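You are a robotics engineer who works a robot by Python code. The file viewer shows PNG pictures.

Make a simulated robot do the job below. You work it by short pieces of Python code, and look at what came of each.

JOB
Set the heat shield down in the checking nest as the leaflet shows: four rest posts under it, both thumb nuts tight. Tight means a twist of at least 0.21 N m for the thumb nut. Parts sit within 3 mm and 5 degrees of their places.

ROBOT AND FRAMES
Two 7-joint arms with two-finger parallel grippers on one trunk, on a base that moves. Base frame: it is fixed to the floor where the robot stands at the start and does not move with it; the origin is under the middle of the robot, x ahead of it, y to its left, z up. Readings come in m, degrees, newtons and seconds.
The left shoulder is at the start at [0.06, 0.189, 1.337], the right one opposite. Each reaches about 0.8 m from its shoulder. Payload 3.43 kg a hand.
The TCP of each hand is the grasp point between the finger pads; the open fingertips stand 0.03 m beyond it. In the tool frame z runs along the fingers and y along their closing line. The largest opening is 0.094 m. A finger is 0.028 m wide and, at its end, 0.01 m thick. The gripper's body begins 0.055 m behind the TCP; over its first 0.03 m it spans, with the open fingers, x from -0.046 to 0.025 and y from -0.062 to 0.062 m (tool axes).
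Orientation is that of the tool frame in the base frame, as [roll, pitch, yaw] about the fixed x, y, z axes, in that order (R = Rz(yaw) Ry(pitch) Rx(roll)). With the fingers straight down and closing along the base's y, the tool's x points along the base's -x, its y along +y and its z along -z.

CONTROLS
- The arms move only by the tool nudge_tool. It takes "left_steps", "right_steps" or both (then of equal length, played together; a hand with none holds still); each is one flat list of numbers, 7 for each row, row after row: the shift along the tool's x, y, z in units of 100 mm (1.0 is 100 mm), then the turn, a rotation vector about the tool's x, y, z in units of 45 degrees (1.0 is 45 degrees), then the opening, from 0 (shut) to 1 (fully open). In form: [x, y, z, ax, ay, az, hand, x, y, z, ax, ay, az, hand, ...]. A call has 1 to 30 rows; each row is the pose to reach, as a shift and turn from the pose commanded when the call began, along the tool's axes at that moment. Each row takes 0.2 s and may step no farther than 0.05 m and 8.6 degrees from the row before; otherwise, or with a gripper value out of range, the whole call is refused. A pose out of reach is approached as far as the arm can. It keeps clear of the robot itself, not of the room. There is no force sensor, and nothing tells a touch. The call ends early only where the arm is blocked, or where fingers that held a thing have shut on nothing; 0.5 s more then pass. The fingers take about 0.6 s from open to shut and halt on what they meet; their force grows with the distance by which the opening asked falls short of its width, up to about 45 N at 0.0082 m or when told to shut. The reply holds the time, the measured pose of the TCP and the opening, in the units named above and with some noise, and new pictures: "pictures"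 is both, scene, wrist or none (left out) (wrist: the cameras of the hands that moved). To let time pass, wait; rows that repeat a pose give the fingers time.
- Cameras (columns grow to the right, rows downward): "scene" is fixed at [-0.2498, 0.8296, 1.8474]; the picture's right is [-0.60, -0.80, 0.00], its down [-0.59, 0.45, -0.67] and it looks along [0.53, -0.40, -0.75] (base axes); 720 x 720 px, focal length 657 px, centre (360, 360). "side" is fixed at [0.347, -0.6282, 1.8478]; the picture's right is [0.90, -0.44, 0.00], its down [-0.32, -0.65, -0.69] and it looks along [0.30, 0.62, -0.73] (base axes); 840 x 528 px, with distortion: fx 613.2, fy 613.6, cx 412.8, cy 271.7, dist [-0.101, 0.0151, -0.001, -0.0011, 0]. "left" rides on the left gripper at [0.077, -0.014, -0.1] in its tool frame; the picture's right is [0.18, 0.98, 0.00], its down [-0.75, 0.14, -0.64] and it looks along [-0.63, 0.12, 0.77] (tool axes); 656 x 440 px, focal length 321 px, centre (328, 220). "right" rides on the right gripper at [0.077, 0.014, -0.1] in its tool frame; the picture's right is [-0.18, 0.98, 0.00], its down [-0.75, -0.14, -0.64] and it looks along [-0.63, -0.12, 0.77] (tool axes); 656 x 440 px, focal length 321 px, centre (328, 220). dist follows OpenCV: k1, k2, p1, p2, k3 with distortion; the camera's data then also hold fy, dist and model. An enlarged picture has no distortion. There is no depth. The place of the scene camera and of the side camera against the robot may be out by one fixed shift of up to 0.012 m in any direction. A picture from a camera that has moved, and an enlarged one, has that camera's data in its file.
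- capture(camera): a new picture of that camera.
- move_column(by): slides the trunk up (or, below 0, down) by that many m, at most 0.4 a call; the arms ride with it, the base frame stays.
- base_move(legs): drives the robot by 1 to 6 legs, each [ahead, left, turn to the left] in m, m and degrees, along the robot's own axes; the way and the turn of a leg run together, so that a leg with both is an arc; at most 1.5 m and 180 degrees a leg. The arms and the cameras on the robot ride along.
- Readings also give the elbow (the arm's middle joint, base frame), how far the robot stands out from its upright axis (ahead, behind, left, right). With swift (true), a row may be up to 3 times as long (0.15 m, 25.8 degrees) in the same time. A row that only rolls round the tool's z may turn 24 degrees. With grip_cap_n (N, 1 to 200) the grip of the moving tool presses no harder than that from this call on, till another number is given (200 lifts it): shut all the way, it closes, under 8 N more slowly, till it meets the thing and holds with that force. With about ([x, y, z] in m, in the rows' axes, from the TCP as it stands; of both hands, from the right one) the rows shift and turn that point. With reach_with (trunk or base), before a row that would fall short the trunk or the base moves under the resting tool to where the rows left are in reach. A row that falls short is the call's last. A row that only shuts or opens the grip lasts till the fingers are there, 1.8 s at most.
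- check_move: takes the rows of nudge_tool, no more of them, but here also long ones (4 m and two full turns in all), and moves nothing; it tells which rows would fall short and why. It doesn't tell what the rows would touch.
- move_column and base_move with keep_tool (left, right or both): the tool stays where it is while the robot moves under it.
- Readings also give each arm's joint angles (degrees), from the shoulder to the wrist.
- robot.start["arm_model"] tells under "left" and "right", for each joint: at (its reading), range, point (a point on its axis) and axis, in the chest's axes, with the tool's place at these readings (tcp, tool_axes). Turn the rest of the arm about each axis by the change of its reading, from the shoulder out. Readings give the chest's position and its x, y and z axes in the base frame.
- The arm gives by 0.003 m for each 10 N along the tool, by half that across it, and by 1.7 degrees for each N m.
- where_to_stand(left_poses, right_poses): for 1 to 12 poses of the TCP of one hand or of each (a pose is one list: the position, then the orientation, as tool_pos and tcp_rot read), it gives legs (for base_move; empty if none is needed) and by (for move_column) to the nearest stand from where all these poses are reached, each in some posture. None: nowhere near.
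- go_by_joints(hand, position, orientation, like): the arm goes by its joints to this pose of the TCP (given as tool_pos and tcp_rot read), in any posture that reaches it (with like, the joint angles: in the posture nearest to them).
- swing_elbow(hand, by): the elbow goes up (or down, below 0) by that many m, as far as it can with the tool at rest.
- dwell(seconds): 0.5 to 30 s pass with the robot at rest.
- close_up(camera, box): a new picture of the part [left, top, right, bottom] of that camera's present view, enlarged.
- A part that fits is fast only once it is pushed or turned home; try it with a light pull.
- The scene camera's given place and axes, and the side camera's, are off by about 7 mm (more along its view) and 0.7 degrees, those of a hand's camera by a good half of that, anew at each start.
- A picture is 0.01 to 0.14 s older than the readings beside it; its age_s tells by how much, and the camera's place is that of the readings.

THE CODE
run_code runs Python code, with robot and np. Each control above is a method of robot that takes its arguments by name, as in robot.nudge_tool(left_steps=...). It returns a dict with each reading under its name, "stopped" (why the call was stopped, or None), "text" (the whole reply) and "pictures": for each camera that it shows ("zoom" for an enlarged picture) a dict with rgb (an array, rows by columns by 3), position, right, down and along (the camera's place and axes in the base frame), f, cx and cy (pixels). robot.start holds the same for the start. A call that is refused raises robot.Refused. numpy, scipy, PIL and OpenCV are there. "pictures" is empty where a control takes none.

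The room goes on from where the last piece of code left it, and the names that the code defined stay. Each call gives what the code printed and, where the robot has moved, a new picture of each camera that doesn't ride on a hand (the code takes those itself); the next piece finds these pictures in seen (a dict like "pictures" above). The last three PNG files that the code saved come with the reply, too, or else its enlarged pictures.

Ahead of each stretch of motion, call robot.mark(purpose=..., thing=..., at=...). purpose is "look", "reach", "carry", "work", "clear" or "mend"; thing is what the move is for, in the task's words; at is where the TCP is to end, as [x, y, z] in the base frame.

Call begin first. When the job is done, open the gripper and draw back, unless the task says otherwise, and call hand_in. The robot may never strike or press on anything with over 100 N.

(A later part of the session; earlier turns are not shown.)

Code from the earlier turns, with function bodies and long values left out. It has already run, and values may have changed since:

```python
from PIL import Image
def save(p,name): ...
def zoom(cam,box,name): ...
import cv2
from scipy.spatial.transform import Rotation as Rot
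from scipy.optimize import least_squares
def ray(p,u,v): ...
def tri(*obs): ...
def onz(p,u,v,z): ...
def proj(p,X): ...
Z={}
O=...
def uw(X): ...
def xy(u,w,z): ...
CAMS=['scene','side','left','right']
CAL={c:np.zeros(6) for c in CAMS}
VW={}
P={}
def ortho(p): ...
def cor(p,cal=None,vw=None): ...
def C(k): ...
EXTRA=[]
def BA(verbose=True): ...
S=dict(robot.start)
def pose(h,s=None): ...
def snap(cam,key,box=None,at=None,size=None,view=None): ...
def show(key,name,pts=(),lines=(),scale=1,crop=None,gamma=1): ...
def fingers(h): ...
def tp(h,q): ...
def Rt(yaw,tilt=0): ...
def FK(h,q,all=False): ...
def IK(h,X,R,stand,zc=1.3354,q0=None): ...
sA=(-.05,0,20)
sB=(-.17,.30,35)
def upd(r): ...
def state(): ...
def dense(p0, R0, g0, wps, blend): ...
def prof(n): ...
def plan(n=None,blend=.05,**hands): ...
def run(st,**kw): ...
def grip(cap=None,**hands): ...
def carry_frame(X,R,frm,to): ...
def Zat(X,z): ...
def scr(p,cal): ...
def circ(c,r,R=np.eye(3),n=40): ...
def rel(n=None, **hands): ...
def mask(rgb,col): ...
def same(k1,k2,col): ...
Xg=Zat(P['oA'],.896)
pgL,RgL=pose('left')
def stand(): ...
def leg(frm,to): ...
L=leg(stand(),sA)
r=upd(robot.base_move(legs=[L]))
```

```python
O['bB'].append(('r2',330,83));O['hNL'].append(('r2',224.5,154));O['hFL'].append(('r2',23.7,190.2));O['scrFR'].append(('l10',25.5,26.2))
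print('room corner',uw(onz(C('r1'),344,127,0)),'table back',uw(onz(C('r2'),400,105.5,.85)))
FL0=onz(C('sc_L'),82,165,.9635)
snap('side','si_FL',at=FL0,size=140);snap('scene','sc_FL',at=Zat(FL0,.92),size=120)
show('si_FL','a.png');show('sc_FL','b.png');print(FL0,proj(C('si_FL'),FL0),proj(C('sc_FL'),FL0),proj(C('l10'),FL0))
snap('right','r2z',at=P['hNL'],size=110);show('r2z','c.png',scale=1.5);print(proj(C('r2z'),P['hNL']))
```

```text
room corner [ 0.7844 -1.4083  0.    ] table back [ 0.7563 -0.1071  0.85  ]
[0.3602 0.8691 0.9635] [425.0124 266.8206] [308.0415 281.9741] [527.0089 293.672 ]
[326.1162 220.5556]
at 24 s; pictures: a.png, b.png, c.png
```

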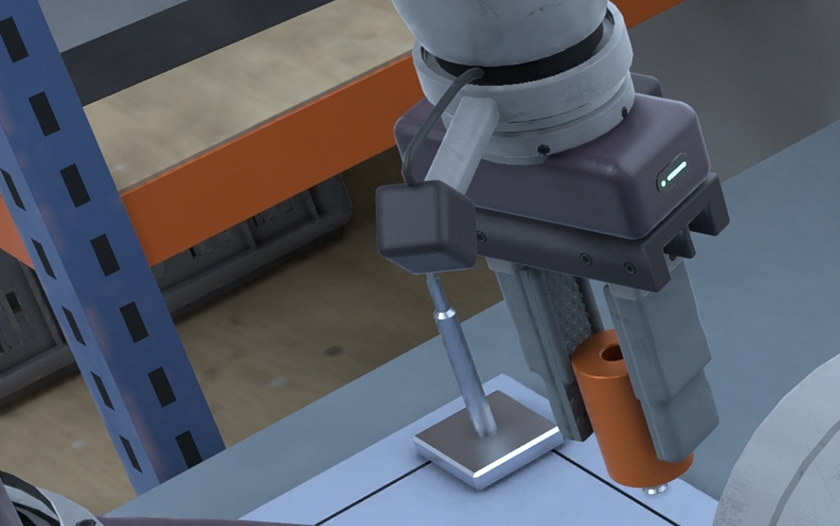

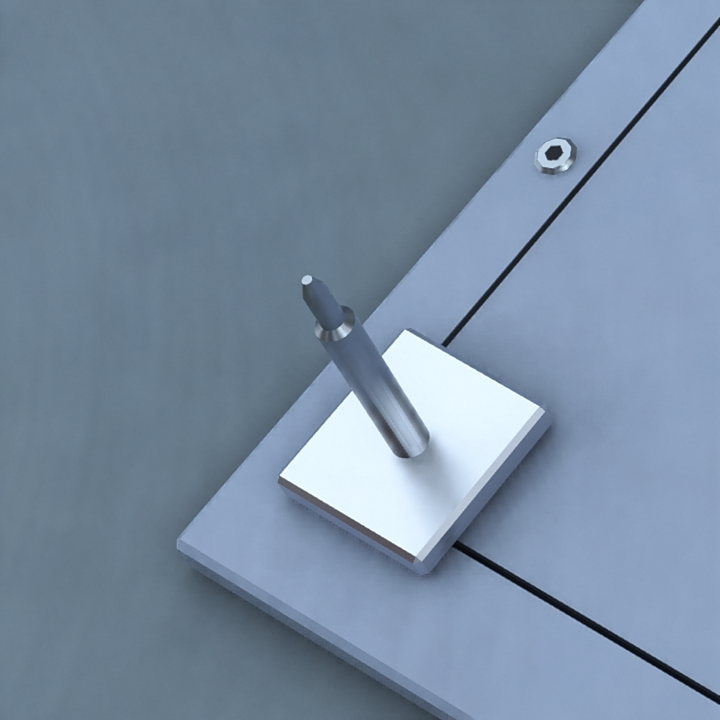

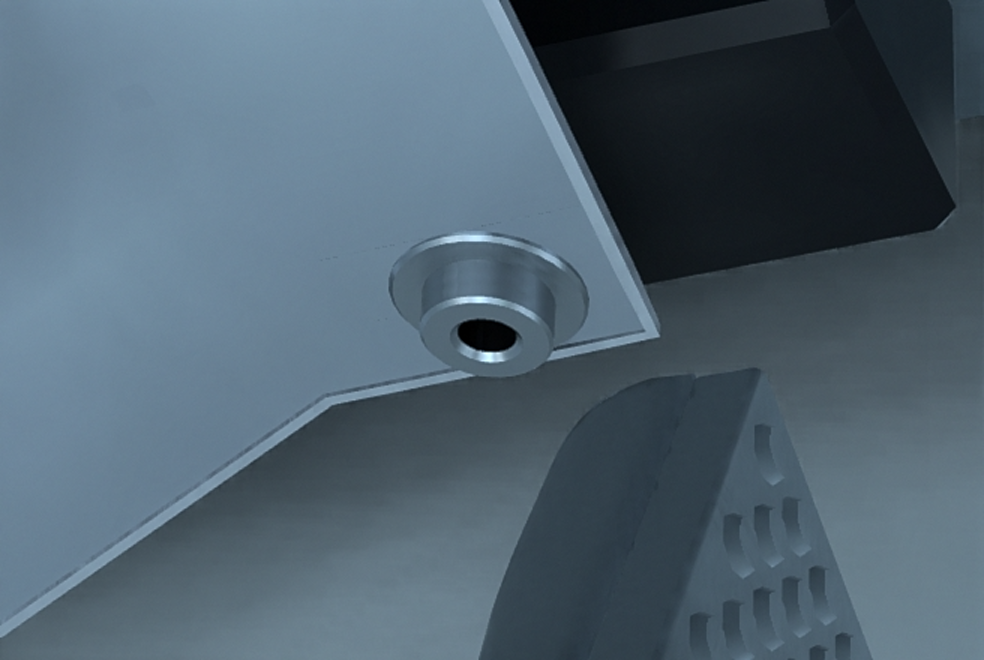

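```python
O['pFL_tip']=[('sc_FL',307,279.5),('l10',526.5,295.2),('si_FL',429.5,272,3)]
O['padFL']=[('sc_FL',411,443,1.5),('si_FL',487,431,1.5),('l10',497.5,241.5,1.5)]
O['hNL'].append(('r2z',324.5,227,2))
EXTRA.append(lambda p,cal:np.r_[p['pFL_tip'][2]-p['pFR_tip'][2],(p['pFL_tip']-p['padFL'])[:2]]/.0003)
BA(['pFL_tip','padFL','pFR_tip','pNR_tip','pNL_tip','bB','hNL','hFL','hNR','hFR'])
Rb=Rt(0,25);Xg=P['bB']-[0,0,.018]-Rb@np.array([0,0,.012])
robot.mark(purpose='reach',thing='blue rest post',at=Xg.tolist())
st=plan(right=[(Xg-Rb[:,2]*.06,Rb,.62),(Xg,Rb,.6)]);print(robot.check_move(**st)['text'])
run(st);state();snap('right','r3');show('r3','a.png',pts=[P['bB']],lines=[circ(P['bB'],.016),circ(Zat(P['bB'],.85),.016)]+fingers('right'),scale=2)
```

```text
cost 42.6 n 180
scene [  4.9  -6.  -11.5] [ 0.31  0.   -0.12] +- [1.3 1.2 1.5] [0.05 0.07 0.05]
side [-1.4 -6.   2.6] [ 0.22 -0.05  0.42] +- [1.4 1.6 1.5] [0.08 0.06 0.05]
left [-4.3  2.4  5.2] [-0.32 -0.33 -0.13] +- [0.3 0.6 0.8] [0.09 0.09 0.08]
right [-2.  -1.5  2.2] [0.2  0.23 0.31] +- [0.4 0.7 0.9] [0.1 0.1 0.1]
  resid l0 padNR_a [ 4.  -0.8]
  resid r0 hNR [0.3 3. ]
  resid r1 notchR [-6.8  4.5]
  resid si_FL pFL_tip [-1.2 -4.3]
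pNR_tip [0.3962 0.1481 0.9804] uw [ 0.0719 -0.0303] [0.7 0.4 0.9]
pFR_tip [0.6082 0.247  0.9635] uw [ 0.3058 -0.0286] [0.9 0.7 1. ]
hNR [ 0.4876 -0.1074  0.9063] uw [ 0.0486 -0.3007] [0.8 0.6 1. ]
hFR [ 0.5862 -0.3196  0.9063] uw [ 0.0499 -0.5346] [1.  0.8 1.1]
hNL [1.102  0.1608 0.9065] uw [ 0.7189 -0.3125] [1.7 0.9 1.1]
hFL [ 1.2088 -0.0733  0.9062] uw [ 0.7185 -0.5698] [1.9 1.2 1.1]
bB [0.9675 0.2449 0.929 ] uw [ 0.6317 -0.1801] [1.4 1.  1.1]
pNL_tip [0.1275 0.7618 0.9805] uw [0.0831 0.6395] [0.9 0.9 0.9]
pFL_tip [0.3613 0.8693 0.9635] uw [0.3403 0.64  ] [1.  1.1 1. ]
padFL [0.3613 0.8694 0.8726] uw [0.3404 0.6401] [1.  1.1 1.2]
every row is in reach
left [0.4103 0.5297 1.1099] uw [0.2436 0.3108] [180.0, -0.1, -135.7] w 0.0308 [0.4, 20.5, 30.1, 111.2, 0.3, 18.2, -0.8]
right [0.9625 0.2424 0.9229] uw [ 0.626  -0.1803] [-179.5, 25.5, -155.1] w 0.0579 [22.7, 88.7, -10.4, 77.0, -41.5, -1.3, 38.7]
t 26.1 base [0.2753, 0.1273, 44.4] chest [0.2749, 0.1282, 1.3381] [-0.0467  0.0021]
at 26 s; pictures: scene, side, a.png
```

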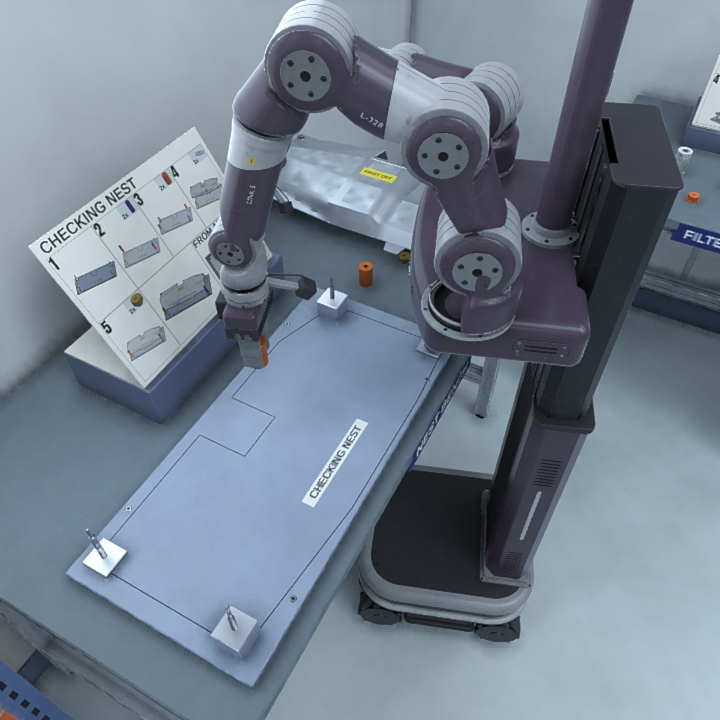

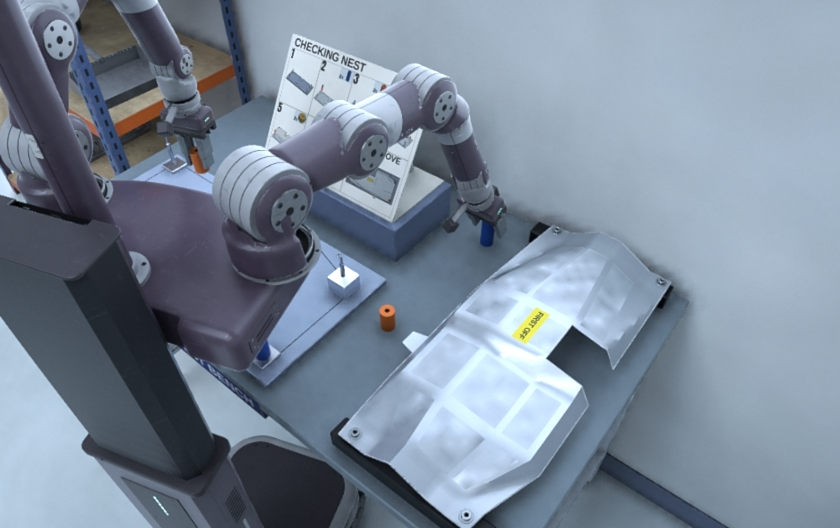

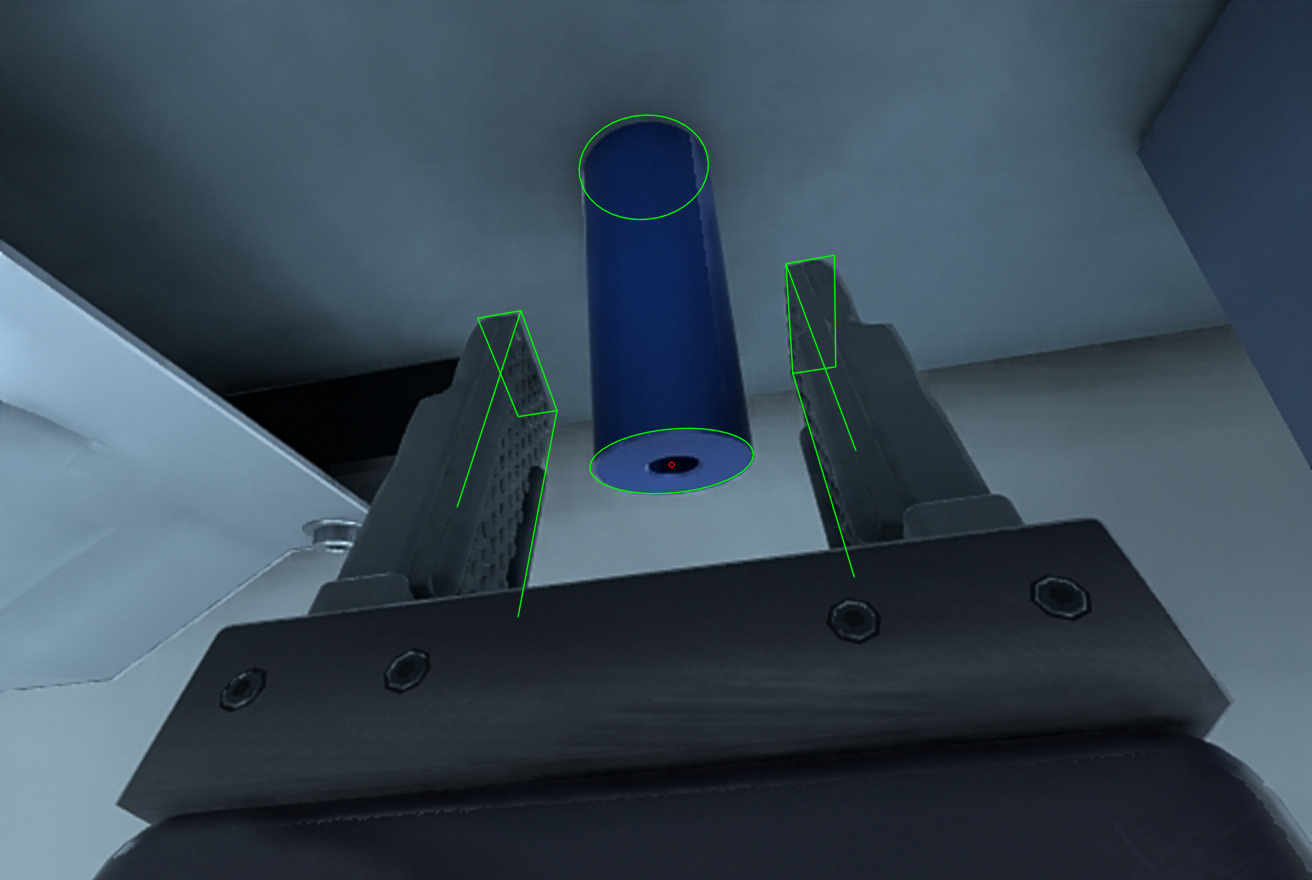

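```python
O['bB'].append(('r3',336.5,232.5))
snap('right','r3z',at=P['hNL'],size=110);show('r3z','a.png',scale=1.5,lines=[circ(P['hNL'],.008),circ(P['hNL']-[0,0,.007],.012)])
grip(cap=20,right=0);state();snap('right','r4');pgR,RgR=pose('right');offR=RgR.T@(Zat(P['bB'],.8525)-pgR)
robot.mark(purpose='carry',thing='blue rest post',at=Zat(P['pFL_tip'],.944).tolist())
def Rz(a): return Rot.from_euler('z',a,degrees=True).as_matrix()
st=plan(right=[(Zat(pgR,1.02),RgR,0),(xy(.46,-.18,1.10),Rz(3)@RgR,0),(xy(.38,-.11,1.10),Rz(10)@RgR,0)],blend=.07);print(robot.check_move(**st)['text'])
run(st);state()
r=upd(robot.base_move(legs=[leg(stand(),sB)]));print(stand());state()
snap('right','r5');show('r5','b.png',pts=[P['pFL_tip']],scale=2)
snap('left','l11');show('l11','c.png',pts=[P['pFL_tip'],P['pNL_tip'],P['scrNL']],scale=2)
```

```text
left [0.4102 0.5297 1.1098] uw [0.2435 0.3109] [180.0, -0.1, -135.7] w 0.0308 [0.4, 20.5, 30.1, 111.3, 0.3, 18.2, -0.8]
right [0.9627 0.2418 0.9216] uw [ 0.626  -0.1809] [-179.7, 25.6, -155.3] w 0.0356 [22.9, 89.1, -11.0, 77.4, -43.0, -1.6, 40.1]
t 28.1 base [0.2753, 0.1273, 44.4] chest [0.2747, 0.1282, 1.338] [-0.0469  0.0022]
every row is in reach
left [0.4099 0.5299 1.1097] uw [0.2433 0.3112] [-179.9, -0.1, -135.7] w 0.0308 [0.4, 20.6, 30.0, 111.1, 0.3, 18.3, -0.8]
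right [0.7079 0.2032 1.101 ] uw [ 0.3782 -0.1099] [-179.5, 25.7, -145.2] w 0.0356 [11.5, 27.7, 20.5, 138.0, -0.4, -31.8, -1.4]
t 30.9 base [0.2753, 0.1273, 44.4] chest [0.2737, 0.1275, 1.3385] [-0.0481  0.002 ]
[-0.1753  0.3024 34.6   ]
left [0.0644 0.7743 1.1084] uw [0.0309 0.6772] [-179.9, -0.1, -120.9] w 0.0308 [0.4, 20.7, 30.0, 111.1, 0.3, 18.3, -0.8]
right [0.4354 0.5363 1.1018] uw [0.2691 0.3064] [-179.3, 25.6, -130.1] w 0.0356 [11.4, 27.5, 20.4, 138.0, -0.3, -31.7, -1.4]
t 33.6 base [0.0329, 0.3477, 59.2] chest [0.0368, 0.3511, 1.3398] [-0.1704  0.3039]
at 34 s; pictures: scene, side, a.png, b.png, c.png
```

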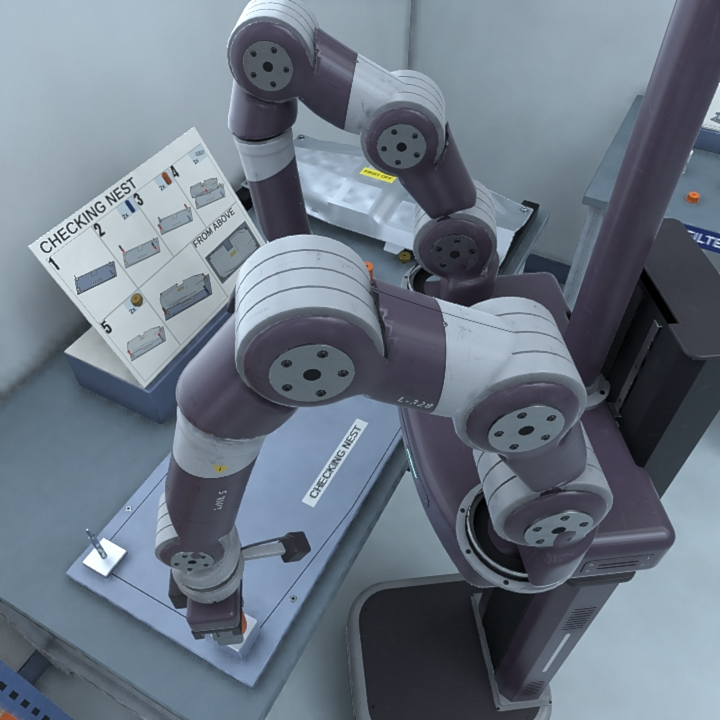

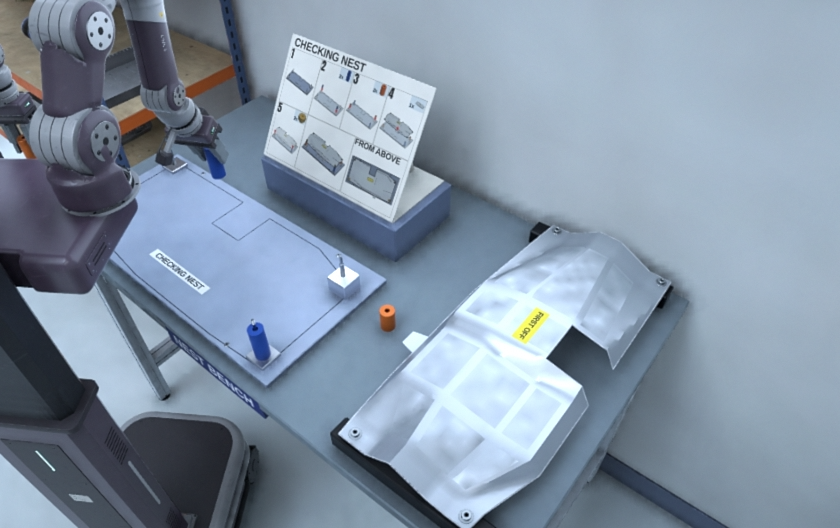

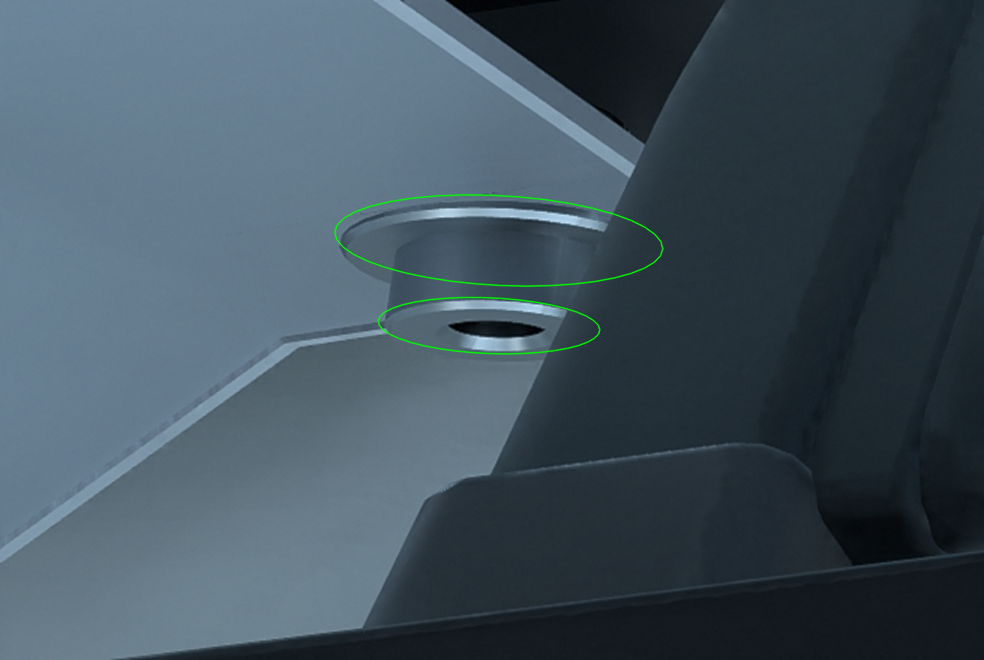

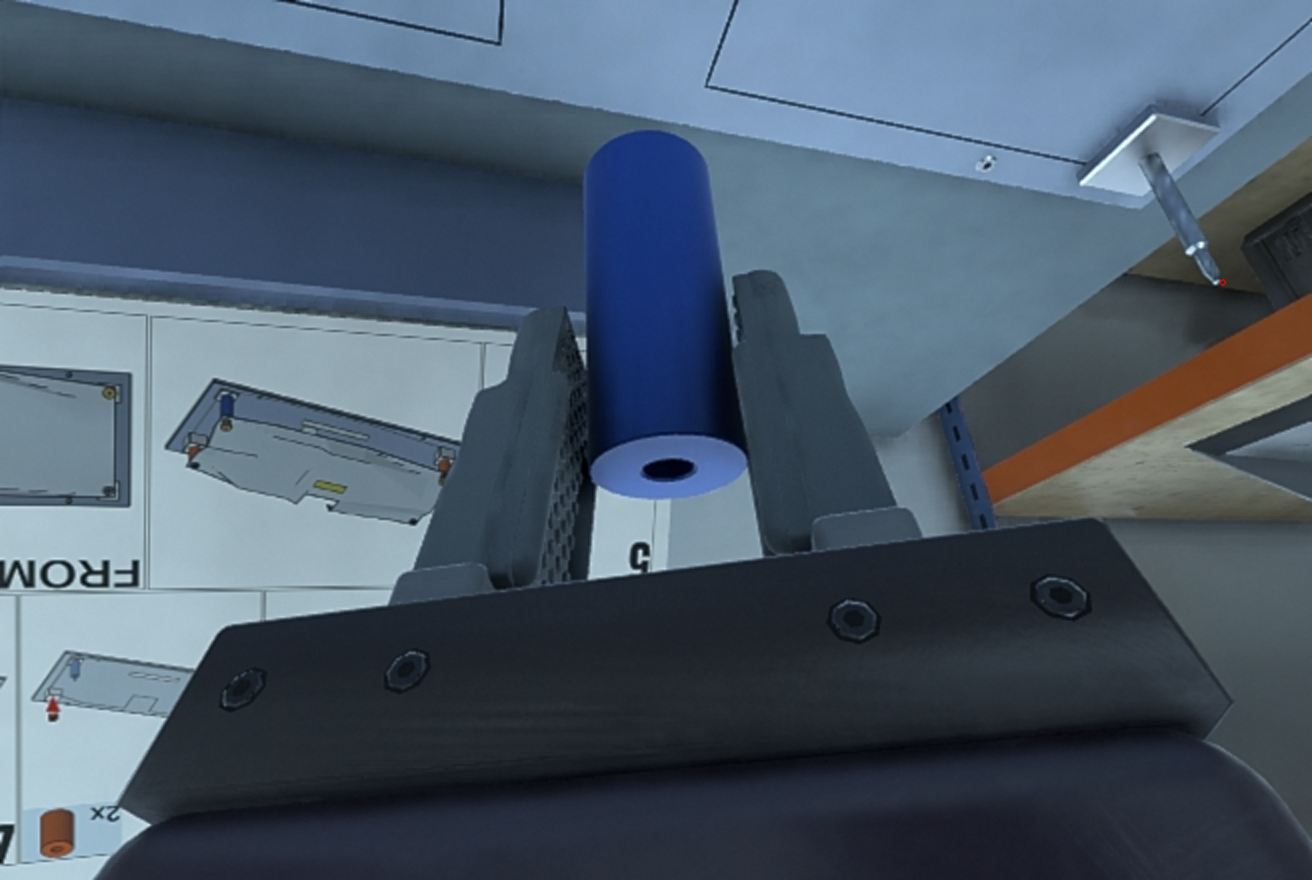

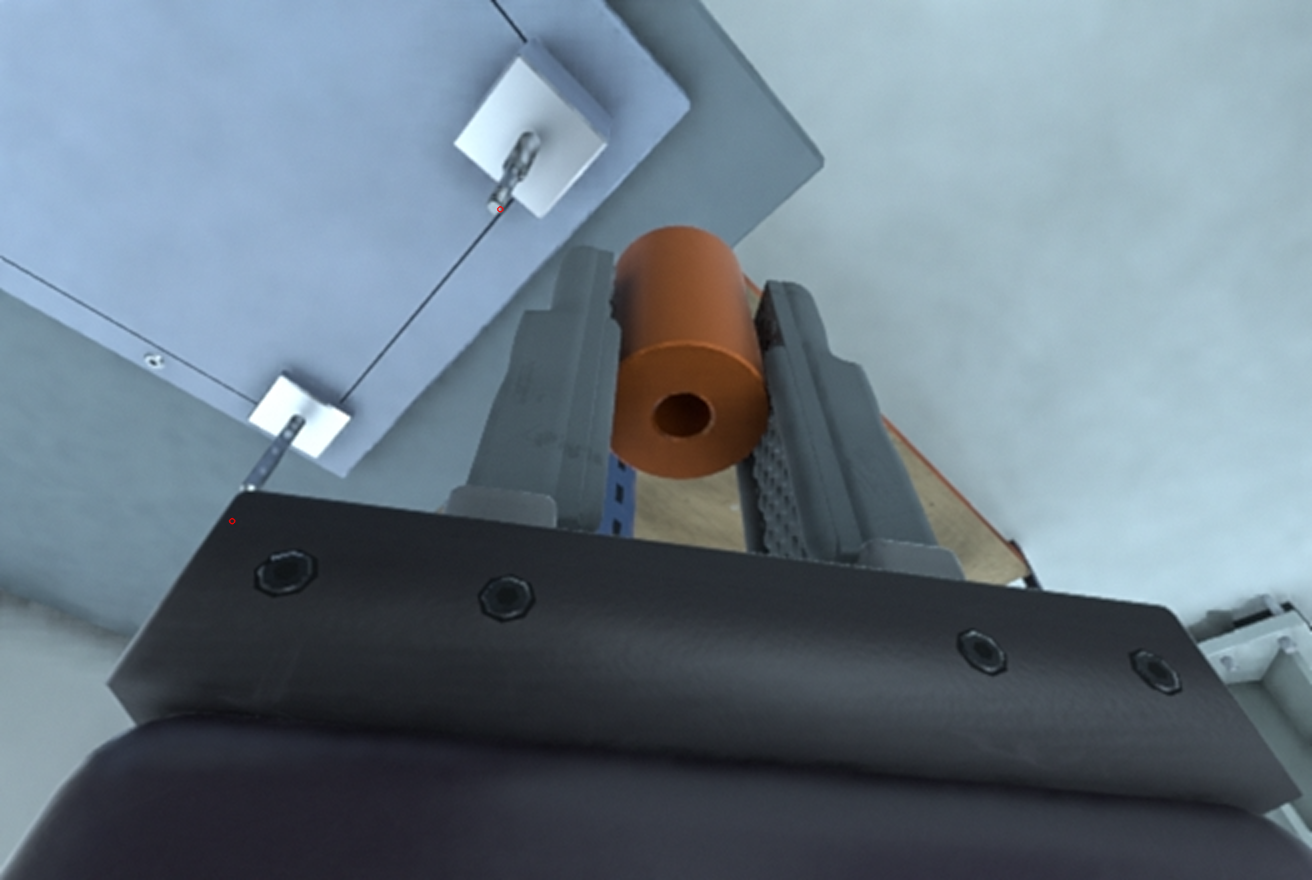

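```python
print(same('r4','r5','blue'))
Image.fromarray(np.hstack([cv2.resize(np.ascontiguousarray(Z[k]['rgb'][40:300,250:410]),None,fx=3,fy=3,interpolation=cv2.INTER_CUBIC) for k in('r3','r4','r5')])).save('a.png')
p,R=pose('right');bot=p+R@offR;ax=R@RgR.T@[0,0,1]
snap('side','t1',at=p-[0,0,.02],size=140);show('t1','b.png',lines=[circ(bot,.016),circ(bot+ax*.0765,.016)]+fingers('right'),scale=1.5)
snap('right','t2',box=[240,150,440,284]);show('t2','c.png',scale=1.5,gamma=.7)
```

```text
0.8828506345590628
at 34 s; pictures: a.png, b.png, c.png
```

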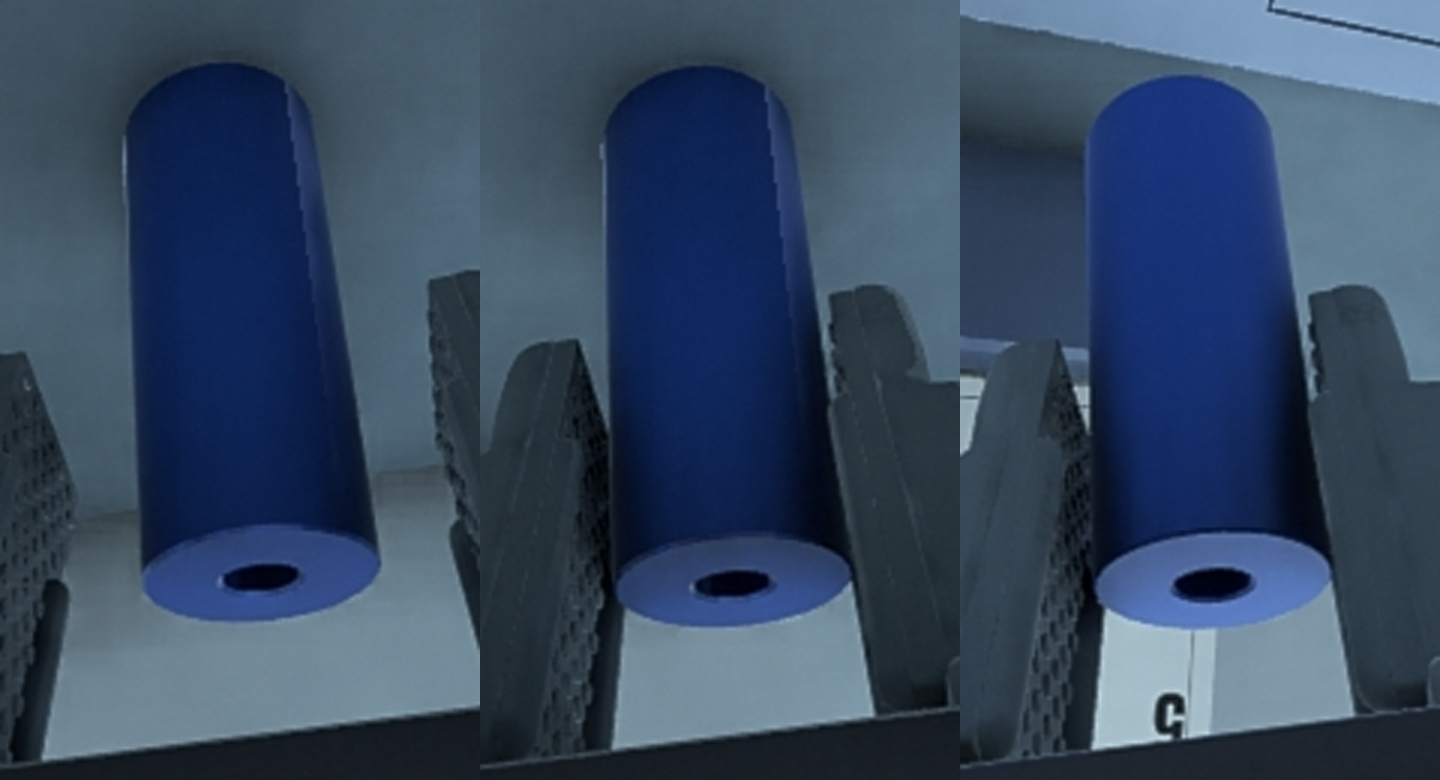

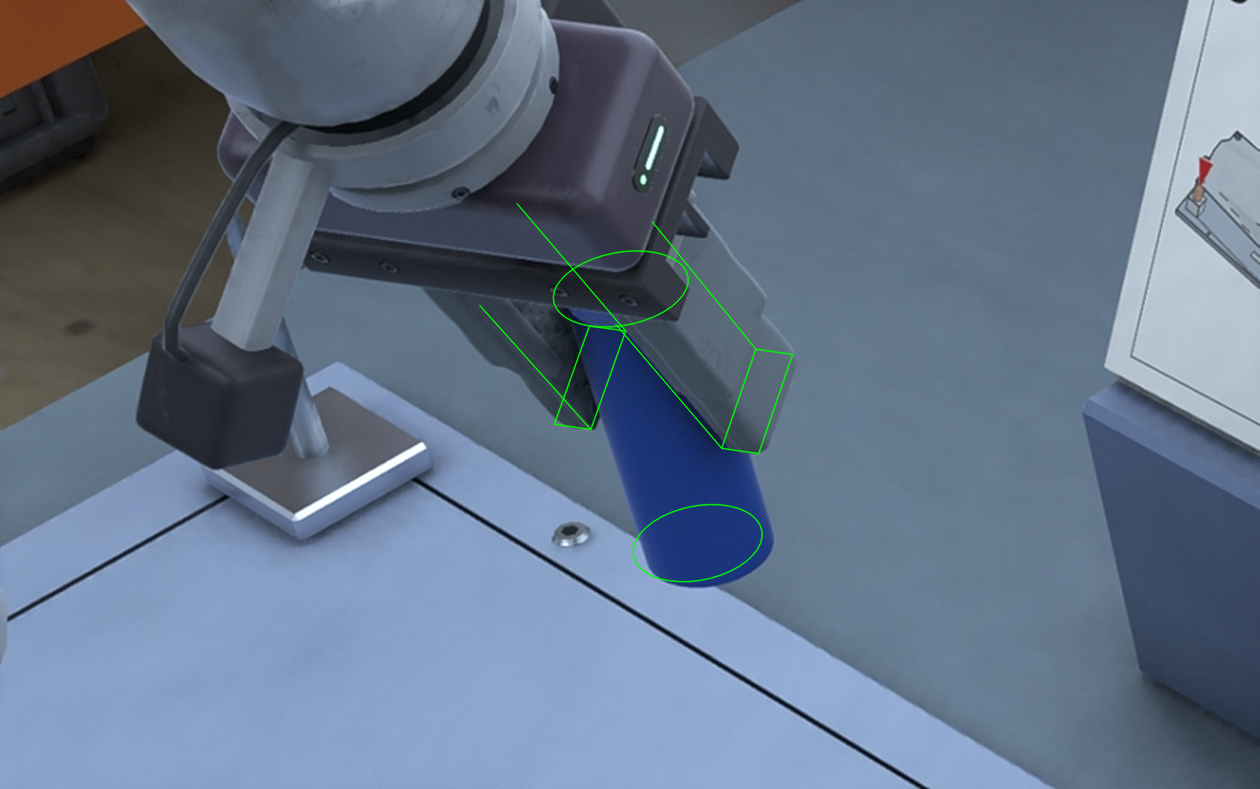

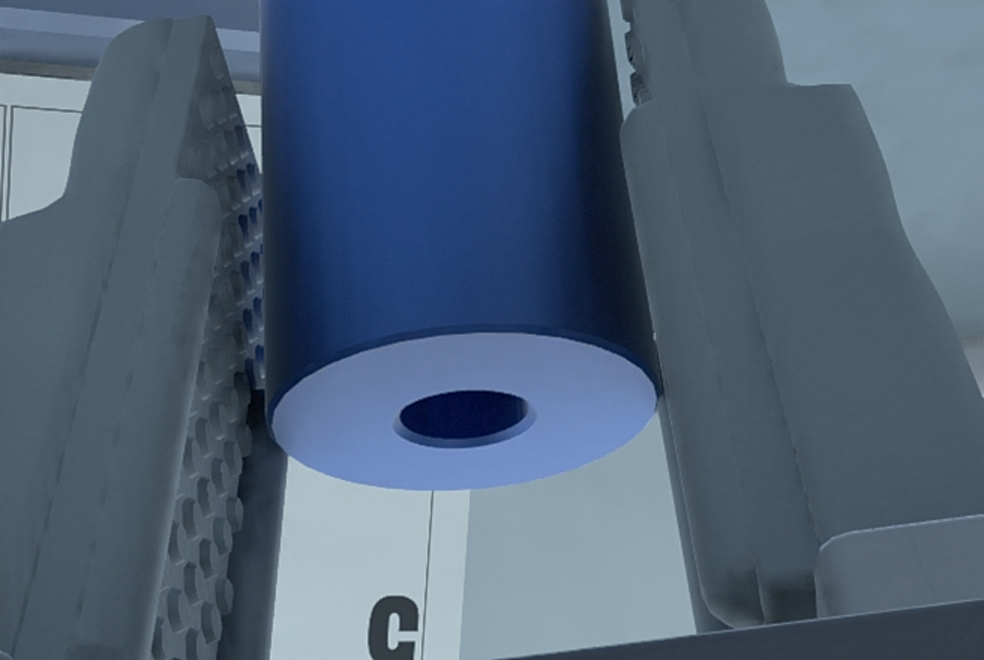

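```python
import inspect
def BA(verbose=True):
    names=[k for k in O if len(O[k])>=2]
    views=sorted({Z[o[0]]['view'] for k in names for o in O[k] if Z[o[0]]['cam'] in('left','right')})
    X0=[P[k] if k in P else tri(*[(C(o[0]),o[1],o[2]) for o in O[k]])[0] for k in names]
    x0=np.concatenate([CAL[c] for c in CAMS]+[VW.get(v,np.zeros(6)) for v in views]+X0)
    by={}
    for i,k in enumerate(names):
        for o in O[k]: by.setdefault(o[0],[]).append((i,o[1],o[2],o[3] if len(o)>3 else 1.0))
    by={k:np.array(v) for k,v in by.items()}
    def un(x):
        cal={c:x[6*i:6*i+6] for i,c in enumerate(CAMS)};vw={v:x[24+6*i:30+6*i] for i,v in enumerate(views)}
        return cal,vw,x[24+6*len(views):].reshape(-1,3)
    def f(x,det=False):
        cal,vw,X=un(x);r=[];D={}
        for k,a in by.items():
            e=proj(cor(Z[k],cal,vw),X[a[:,0].astype(int)])-a[:,1:3]; D[k]=e
            e=e/a[:,3:4]/.6; n=np.linalg.norm(e,axis=1,keepdims=True); r.append((e/(1+(n/2.5)**2)**.25).ravel())
        if det: return D
        for c in CAMS:
            s=np.array([.007,.007,.011]+[np.radians(.45)]*3) if c in('scene','side') else np.array([.0025,.0025,.004]+[np.radians(.3)]*3)
            r.append(cal[c]/s)
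        for v in views: r.append(vw[v]/np.array([.0008]*3+[np.radians(.08)]*3))
        pts=dict(zip(names,X))
        for g in EXTRA: r.append(np.atleast_1d(g(pts,cal)))
        return np.concatenate(r)
    s=least_squares(f,x0,x_scale=0.001,max_nfev=8);cal,vw,X=un(s.x)
    CAL.update(cal);VW.update(vw);P.update(zip(names,X))
    if verbose:
        print('cost',round(s.cost,1),'n',len(s.fun)-len(s.x))
        for k,e in f(s.x,True).items():
            for a,ee in zip(by[k],e):
                if np.linalg.norm(ee)>2*a[3]: print('  resid',k,names[int(a[0])],ee.round(1))
        for k,x in zip(names,X):
            if verbose is True or k in verbose: print(k,x,'uw',uw(x)[:2])
O['hNL'].append(('r3z',497/1.5,333.5/1.5,2));O['pFL_tip'].append(('r5',609.2,142.5));O['pNL_tip'].append(('l11',247.7,104.2));O['padFL']+=[('r5',575,80.5,1.5),('l11',149.5,210.5,1.5)]
Z['si_t']=Z['t1'];O['scrFL']=[('sc_FL',554,153),('r5',493.5,82),('l11',76.5,180.7),('si_t',570/1.5,530.5/1.5)]
BA(['pFL_tip','padFL','pNL_tip','hNL']);print(CAL)
def cylfit(keys,col,bot,ax,L,frac=.5,r=.016,top=None,fixax=False):
    bot=np.array(bot,float);ax=np.array(ax,float);ax0=ax.copy();b0=bot.copy()
    def model(k,b,a):
        c=C(k);a=a/np.linalg.norm(a);v=c['position']-b;v-=a*(v@a);d=np.linalg.norm(v);v/=d;w=np.cross(a,v);t=np.arccos(r/d)
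        pt=lambda an,h:b+r*(np.cos(an)*v+np.sin(an)*w)+a*h
        hs=np.linspace(.003,L*frac,10)
        return proj(c,np.array([pt(-t,h) for h in hs[::-1]]+[pt(an,0) for an in np.linspace(-t,t,21)]+[pt(t,h) for h in hs]))
    for it in range(3):
        E=[]
        for k in keys:
            m=cv2.GaussianBlur(mask(Z[k]['rgb'],col).astype(np.float32),(0,0),.8);q=model(k,bot,ax);tg=np.gradient(q,axis=0);n=np.c_[tg[:,1],-tg[:,0]];n/=np.linalg.norm(n,axis=1,keepdims=True)
            if n[20]@(q[20]-proj(C(k),bot+ax*.02))<0:n=-n
            ts=np.arange(-14,14.1,.25)*(1 if it==0 else .5)
            for i in range(len(q)):
                xyy=(q[i]+ts[:,None]*n[i]-.5).astype(np.float32);v=cv2.remap(m,xyy[None,:,0],xyy[None,:,1],cv2.INTER_LINEAR)[0]
                j=np.where((v[:-1]>=.5)&(v[1:]<.5))[0]
                if len(j): E.append((k,i,q[i]+ts[j[-1]]*n[i],n[i]))
        def f(x):
            a=np.r_[x[3:5],1.];a/=np.linalg.norm(a);M={k:model(k,x[:3],a) for k in keys}
            rr=[(M[k][i]-e)@n for k,i,e,n in E]+list((a-ax0)[:2]/(.002 if fixax else .1))+list((x[:3]-b0)/.005)
            if top: rr+=list((proj(C(top[0]),x[:3]+a*L)-top[1:])*2)
            return rr
        s=least_squares(f,np.r_[bot,ax[:2]/ax[2]],loss='soft_l1',x_scale=.001);bot=s.x[:3];ax=np.r_[s.x[3:5],1.];ax/=np.linalg.norm(ax)
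    print('cyl rms',np.sqrt(np.mean(np.square(s.fun))).round(2),len(E));return bot,ax
p,R=pose('right');bot,ax=cylfit(['r5','si_t'],'blue',p+R@offR,R@RgR.T@[0,0,1],.0765,top=('r5',334.7,235))
print(bot-(p+R@offR),ax);offR=R.T@(bot-p);axR=R.T@ax
def upright(R,axt):
    a=R@axt;v=np.cross(a,[0,0,1]);return Rot.from_rotvec(v).as_matrix()@R
Rp=Rz(27)@upright(R,axR);Xh=P['pFL_tip']+[0,0,.025]-Rp@offR
st=plan(n=14,right=[(Zat(Xh,1.09)-.03*Zat(Rp[:,2],0),Rp,0),(Xh,Rp,0)],blend=.12);print(robot.check_move(**st)['text'])
run(st);state()
snap('right','r6');snap('scene','sc6',at=P['pFL_tip'],size=140);snap('side','si6',at=P['pFL_tip'],size=140)
p,R=pose('right')
for k,n in(('r6','a.png'),('sc6','b.png'),('si6','c.png')): show(k,n,pts=[P['pFL_tip'],P['padFL']],lines=[circ(p+R@offR,.016)],scale=2 if k=='r6' else 1)
```

```text
cost 74.9 n 197
  resid r0 hNR [0.5 2.9]
  resid sc_S bB [-1.2  1.9]
  resid r1 notchR [-7.1  4.7]
hNL [1.1005 0.161  0.9073] uw [ 0.7177 -0.3118]
pNL_tip [0.1283 0.7612 0.9811] uw [0.0835 0.6387]
pFL_tip [0.3616 0.8684 0.9642] uw [0.3403 0.639 ]
padFL [0.3617 0.8685 0.8736] uw [0.3404 0.6391]
{'scene': array([ 0.0042, -0.0067, -0.0101,  0.0052,  0.0007, -0.0018]), 'side': array([-0.0024, -0.0049,  0.0045,  0.005 , -0.0005,  0.0077]), 'left': array([-0.0039,  0.0025,  0.0051, -0.0058, -0.0067, -0.0021]), 'right': array([-0.0017, -0.0015,  0.0016,  0.0041,  0.0043,  0.0059])}
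cyl rms 1.1 79
[ 0.0023 -0.0002 -0.0025] [0.0199 0.014  0.9997]
right hand would fall short: row 11, 14 (row 11: the arm can't take that pose from this posture; short by 0.016 m and 1.0 degrees; another posture of the arm reaches the last pose; with reach_with the robot looks for a place from which the rows are in reach)
left [0.0645 0.7731 1.1093] uw [0.0305 0.6761] [-179.9, -0.1, -120.9] w 0.0308 [0.4, 22.0, 29.7, 111.4, 0.3, 16.9, -0.8]
right [0.3652 0.809  1.0898] uw [0.3188 0.5835] [-179.2, 27.1, -106.5] w 0.0356 [-16.3, 59.1, -9.0, 104.6, 46.0, -2.5, -44.1]
t 36.3 base [0.0329, 0.3477, 59.2] chest [0.0366, 0.3518, 1.3448] [-0.1703  0.3046]
at 36 s; pictures: scene, side, a.png, b.png, c.png
```

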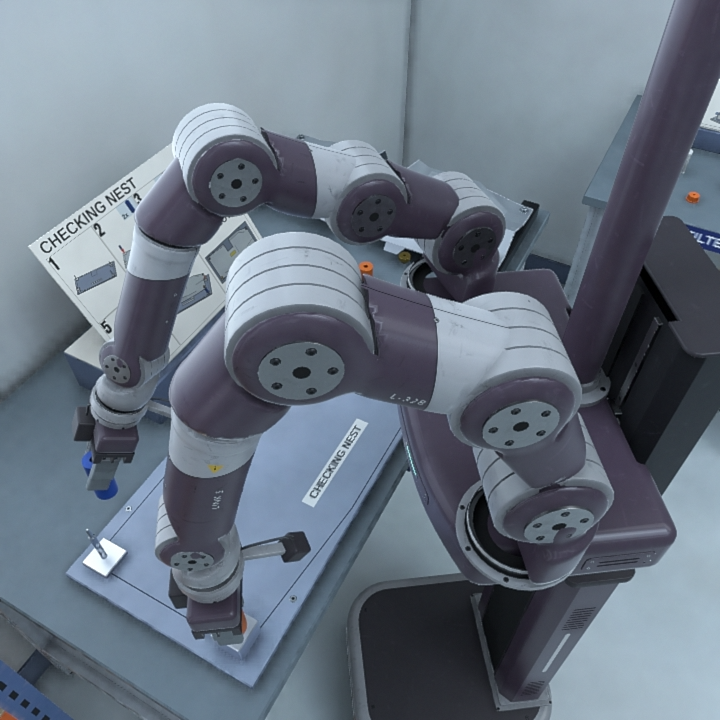

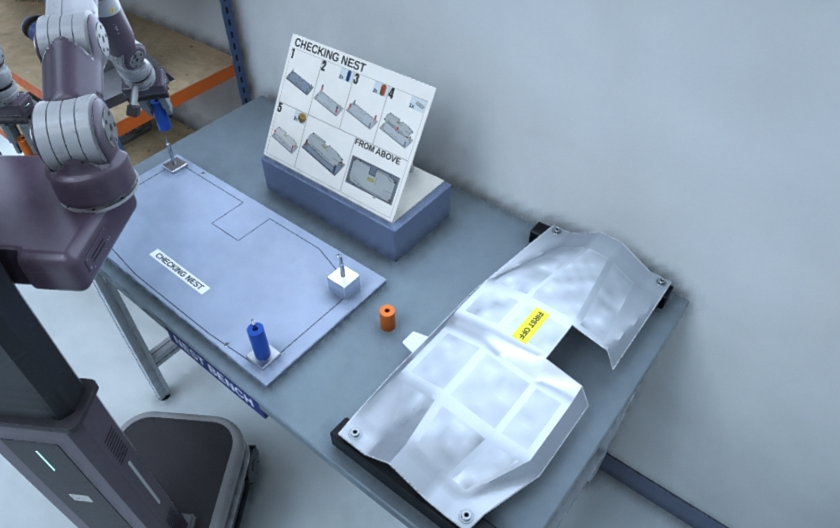

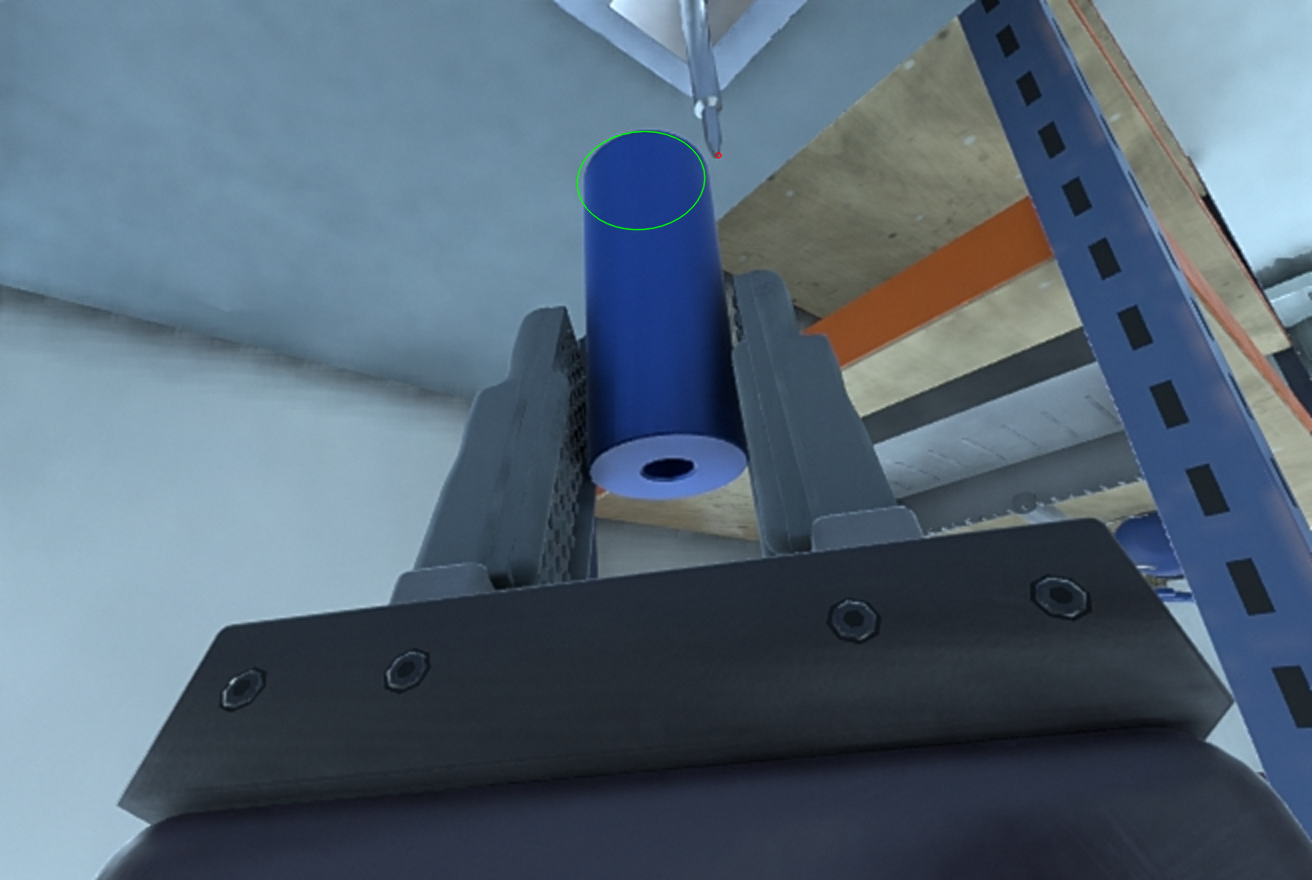

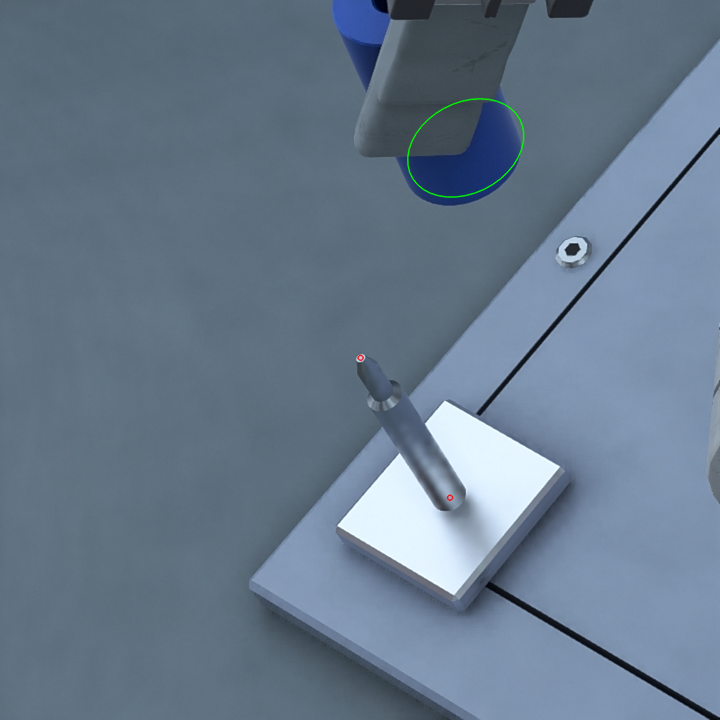

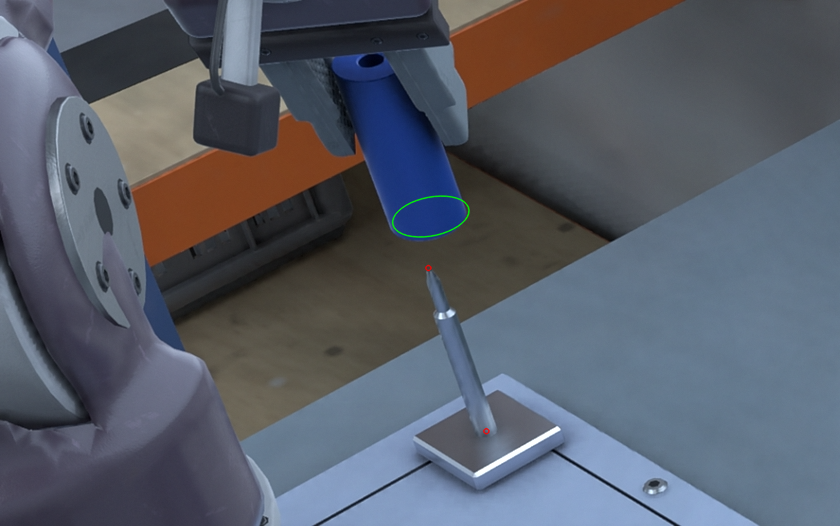

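```python
O['pFL_tip']=[o for o in O['pFL_tip'] if o[0]!='si_FL']+[('r6',358.3,78.2),('si6',428.5,270)]
BA(['pFL_tip'])
p,R=pose('right');bot,ax=cylfit(['r6','si6','sc6'],'blue',p+R@offR,R@axR,.0765,frac=.3,top=('r6',334,235));print(bot-(p+R@offR),ax)
offR=R.T@(bot-p);axR=R.T@ax
for dy in(2,4,5,6,8,12):
    Rp=Rz(dy)@upright(R,axR);Xh=P['pFL_tip']+[0,0,.02]-Rp@offR
    st=plan(n=12,right=[(Zat(Xh,1.075),Rp,0),(Xh-[0,0,.113],Rp,0)],blend=.02);print(dy,robot.check_move(**st)['text'],IK('right',Xh,Rp,stand(),1.345),IK('right',Xh-[0,0,.11],Rp,stand(),1.345))
```

```text
cost 75.8 n 199
  resid r0 hNR [0.4 2.9]
  resid sc_S bB [-1.3  1.9]
  resid r1 notchR [-7.1  4.7]
pFL_tip [0.3617 0.8682 0.9641] uw [0.3403 0.6388]
cyl rms 1.56 116
[-0.0009  0.0021 -0.0013] [-0.0149 -0.0632  0.9979]
2 right hand would fall short: row 4, 5, 6, 7, 8, 9, 10, 11, 12 (row 4: joint 5 at its end (1 is at the shoulder); short by 0.017 m and 1.0 degrees; another posture of the arm reaches the last pose; with reach_with the robot looks for a place from which the rows are in reach) (array([-18.,  62.,  11.,  70.,  -6.,  15.,   8.]), 0.0) (array([-18.,  81.,   7.,  58.,  -9.,  11.,  10.]), 0.0)
4 right hand would fall short: row 3, 4, 5, 6, 7, 8, 9, 10, 11, 12 (row 3: joint 5 at its end (1 is at the shoulder); short by 0.006 m and 1.0 degrees; another posture of the arm reaches the last pose; with reach_with the robot looks for a place from which the rows are in reach) (array([-18.,  61.,  11.,  70.,  -3.,  15.,   2.]), 0.0) (array([-18.,  81.,   8.,  58.,  -4.,  10.,   3.]), 0.0)
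5 right hand would fall short: row 3, 4, 5, 6, 7, 8, 9, 10, 11, 12 (row 3: joint 5 at its end (1 is at the shoulder); short by 0.008 m and 1.0 degrees; another posture of the arm reaches the last pose; with reach_with the robot looks for a place from which the rows are in reach) (array([-17.,  61.,  11.,  69.,  -1.,  15.,  -1.]), 0.0) (array([-17.,  81.,   8.,  58.,  -1.,  10.,  -0.]), 0.0)
6 right hand would fall short: row 3, 4, 5, 6, 7, 8, 9, 10, 11, 12 (row 3: joint 5 at its end (1 is at the shoulder); short by 0.009 m and 1.0 degrees; another posture of the arm reaches the last pose; with reach_with the robot looks for a place from which the rows are in reach) (array([-17.,  61.,  11.,  69.,   1.,  15.,  -4.]), 0.0) (array([-17.,  80.,   9.,  57.,   1.,  10.,  -4.]), 0.0)
8 right hand would fall short: row 2, 3, 4, 5, 6, 7, 8, 9, 10, 11, 12 (row 2: the arm can't take that pose from this posture; short by 0.011 m and 2.0 degrees; another posture of the arm reaches the last pose; with reach_with the robot looks for a place from which the rows are in reach) (array([-17.,  61.,  12.,  69.,   4.,  15.,  -9.]), 0.0) (array([-17.,  80.,  10.,  56.,   6.,  11., -11.]), 0.0)
12 right hand would fall short: row 3, 4, 5, 6, 7, 8, 9, 10, 11, 12 (row 3: joint 5 at its end (1 is at the shoulder); short by 0.008 m and 2.0 degrees; another posture of the arm reaches the last pose; with reach_with the robot looks for a place from which the rows are in reach) (array([-16.,  60.,  14.,  67.,  11.,  16., -20.]), 0.0) (array([-16.,  78.,  14.,  53.,  14.,  12., -24.]), 0.0)
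at 36 s; pictures: scene, side
```

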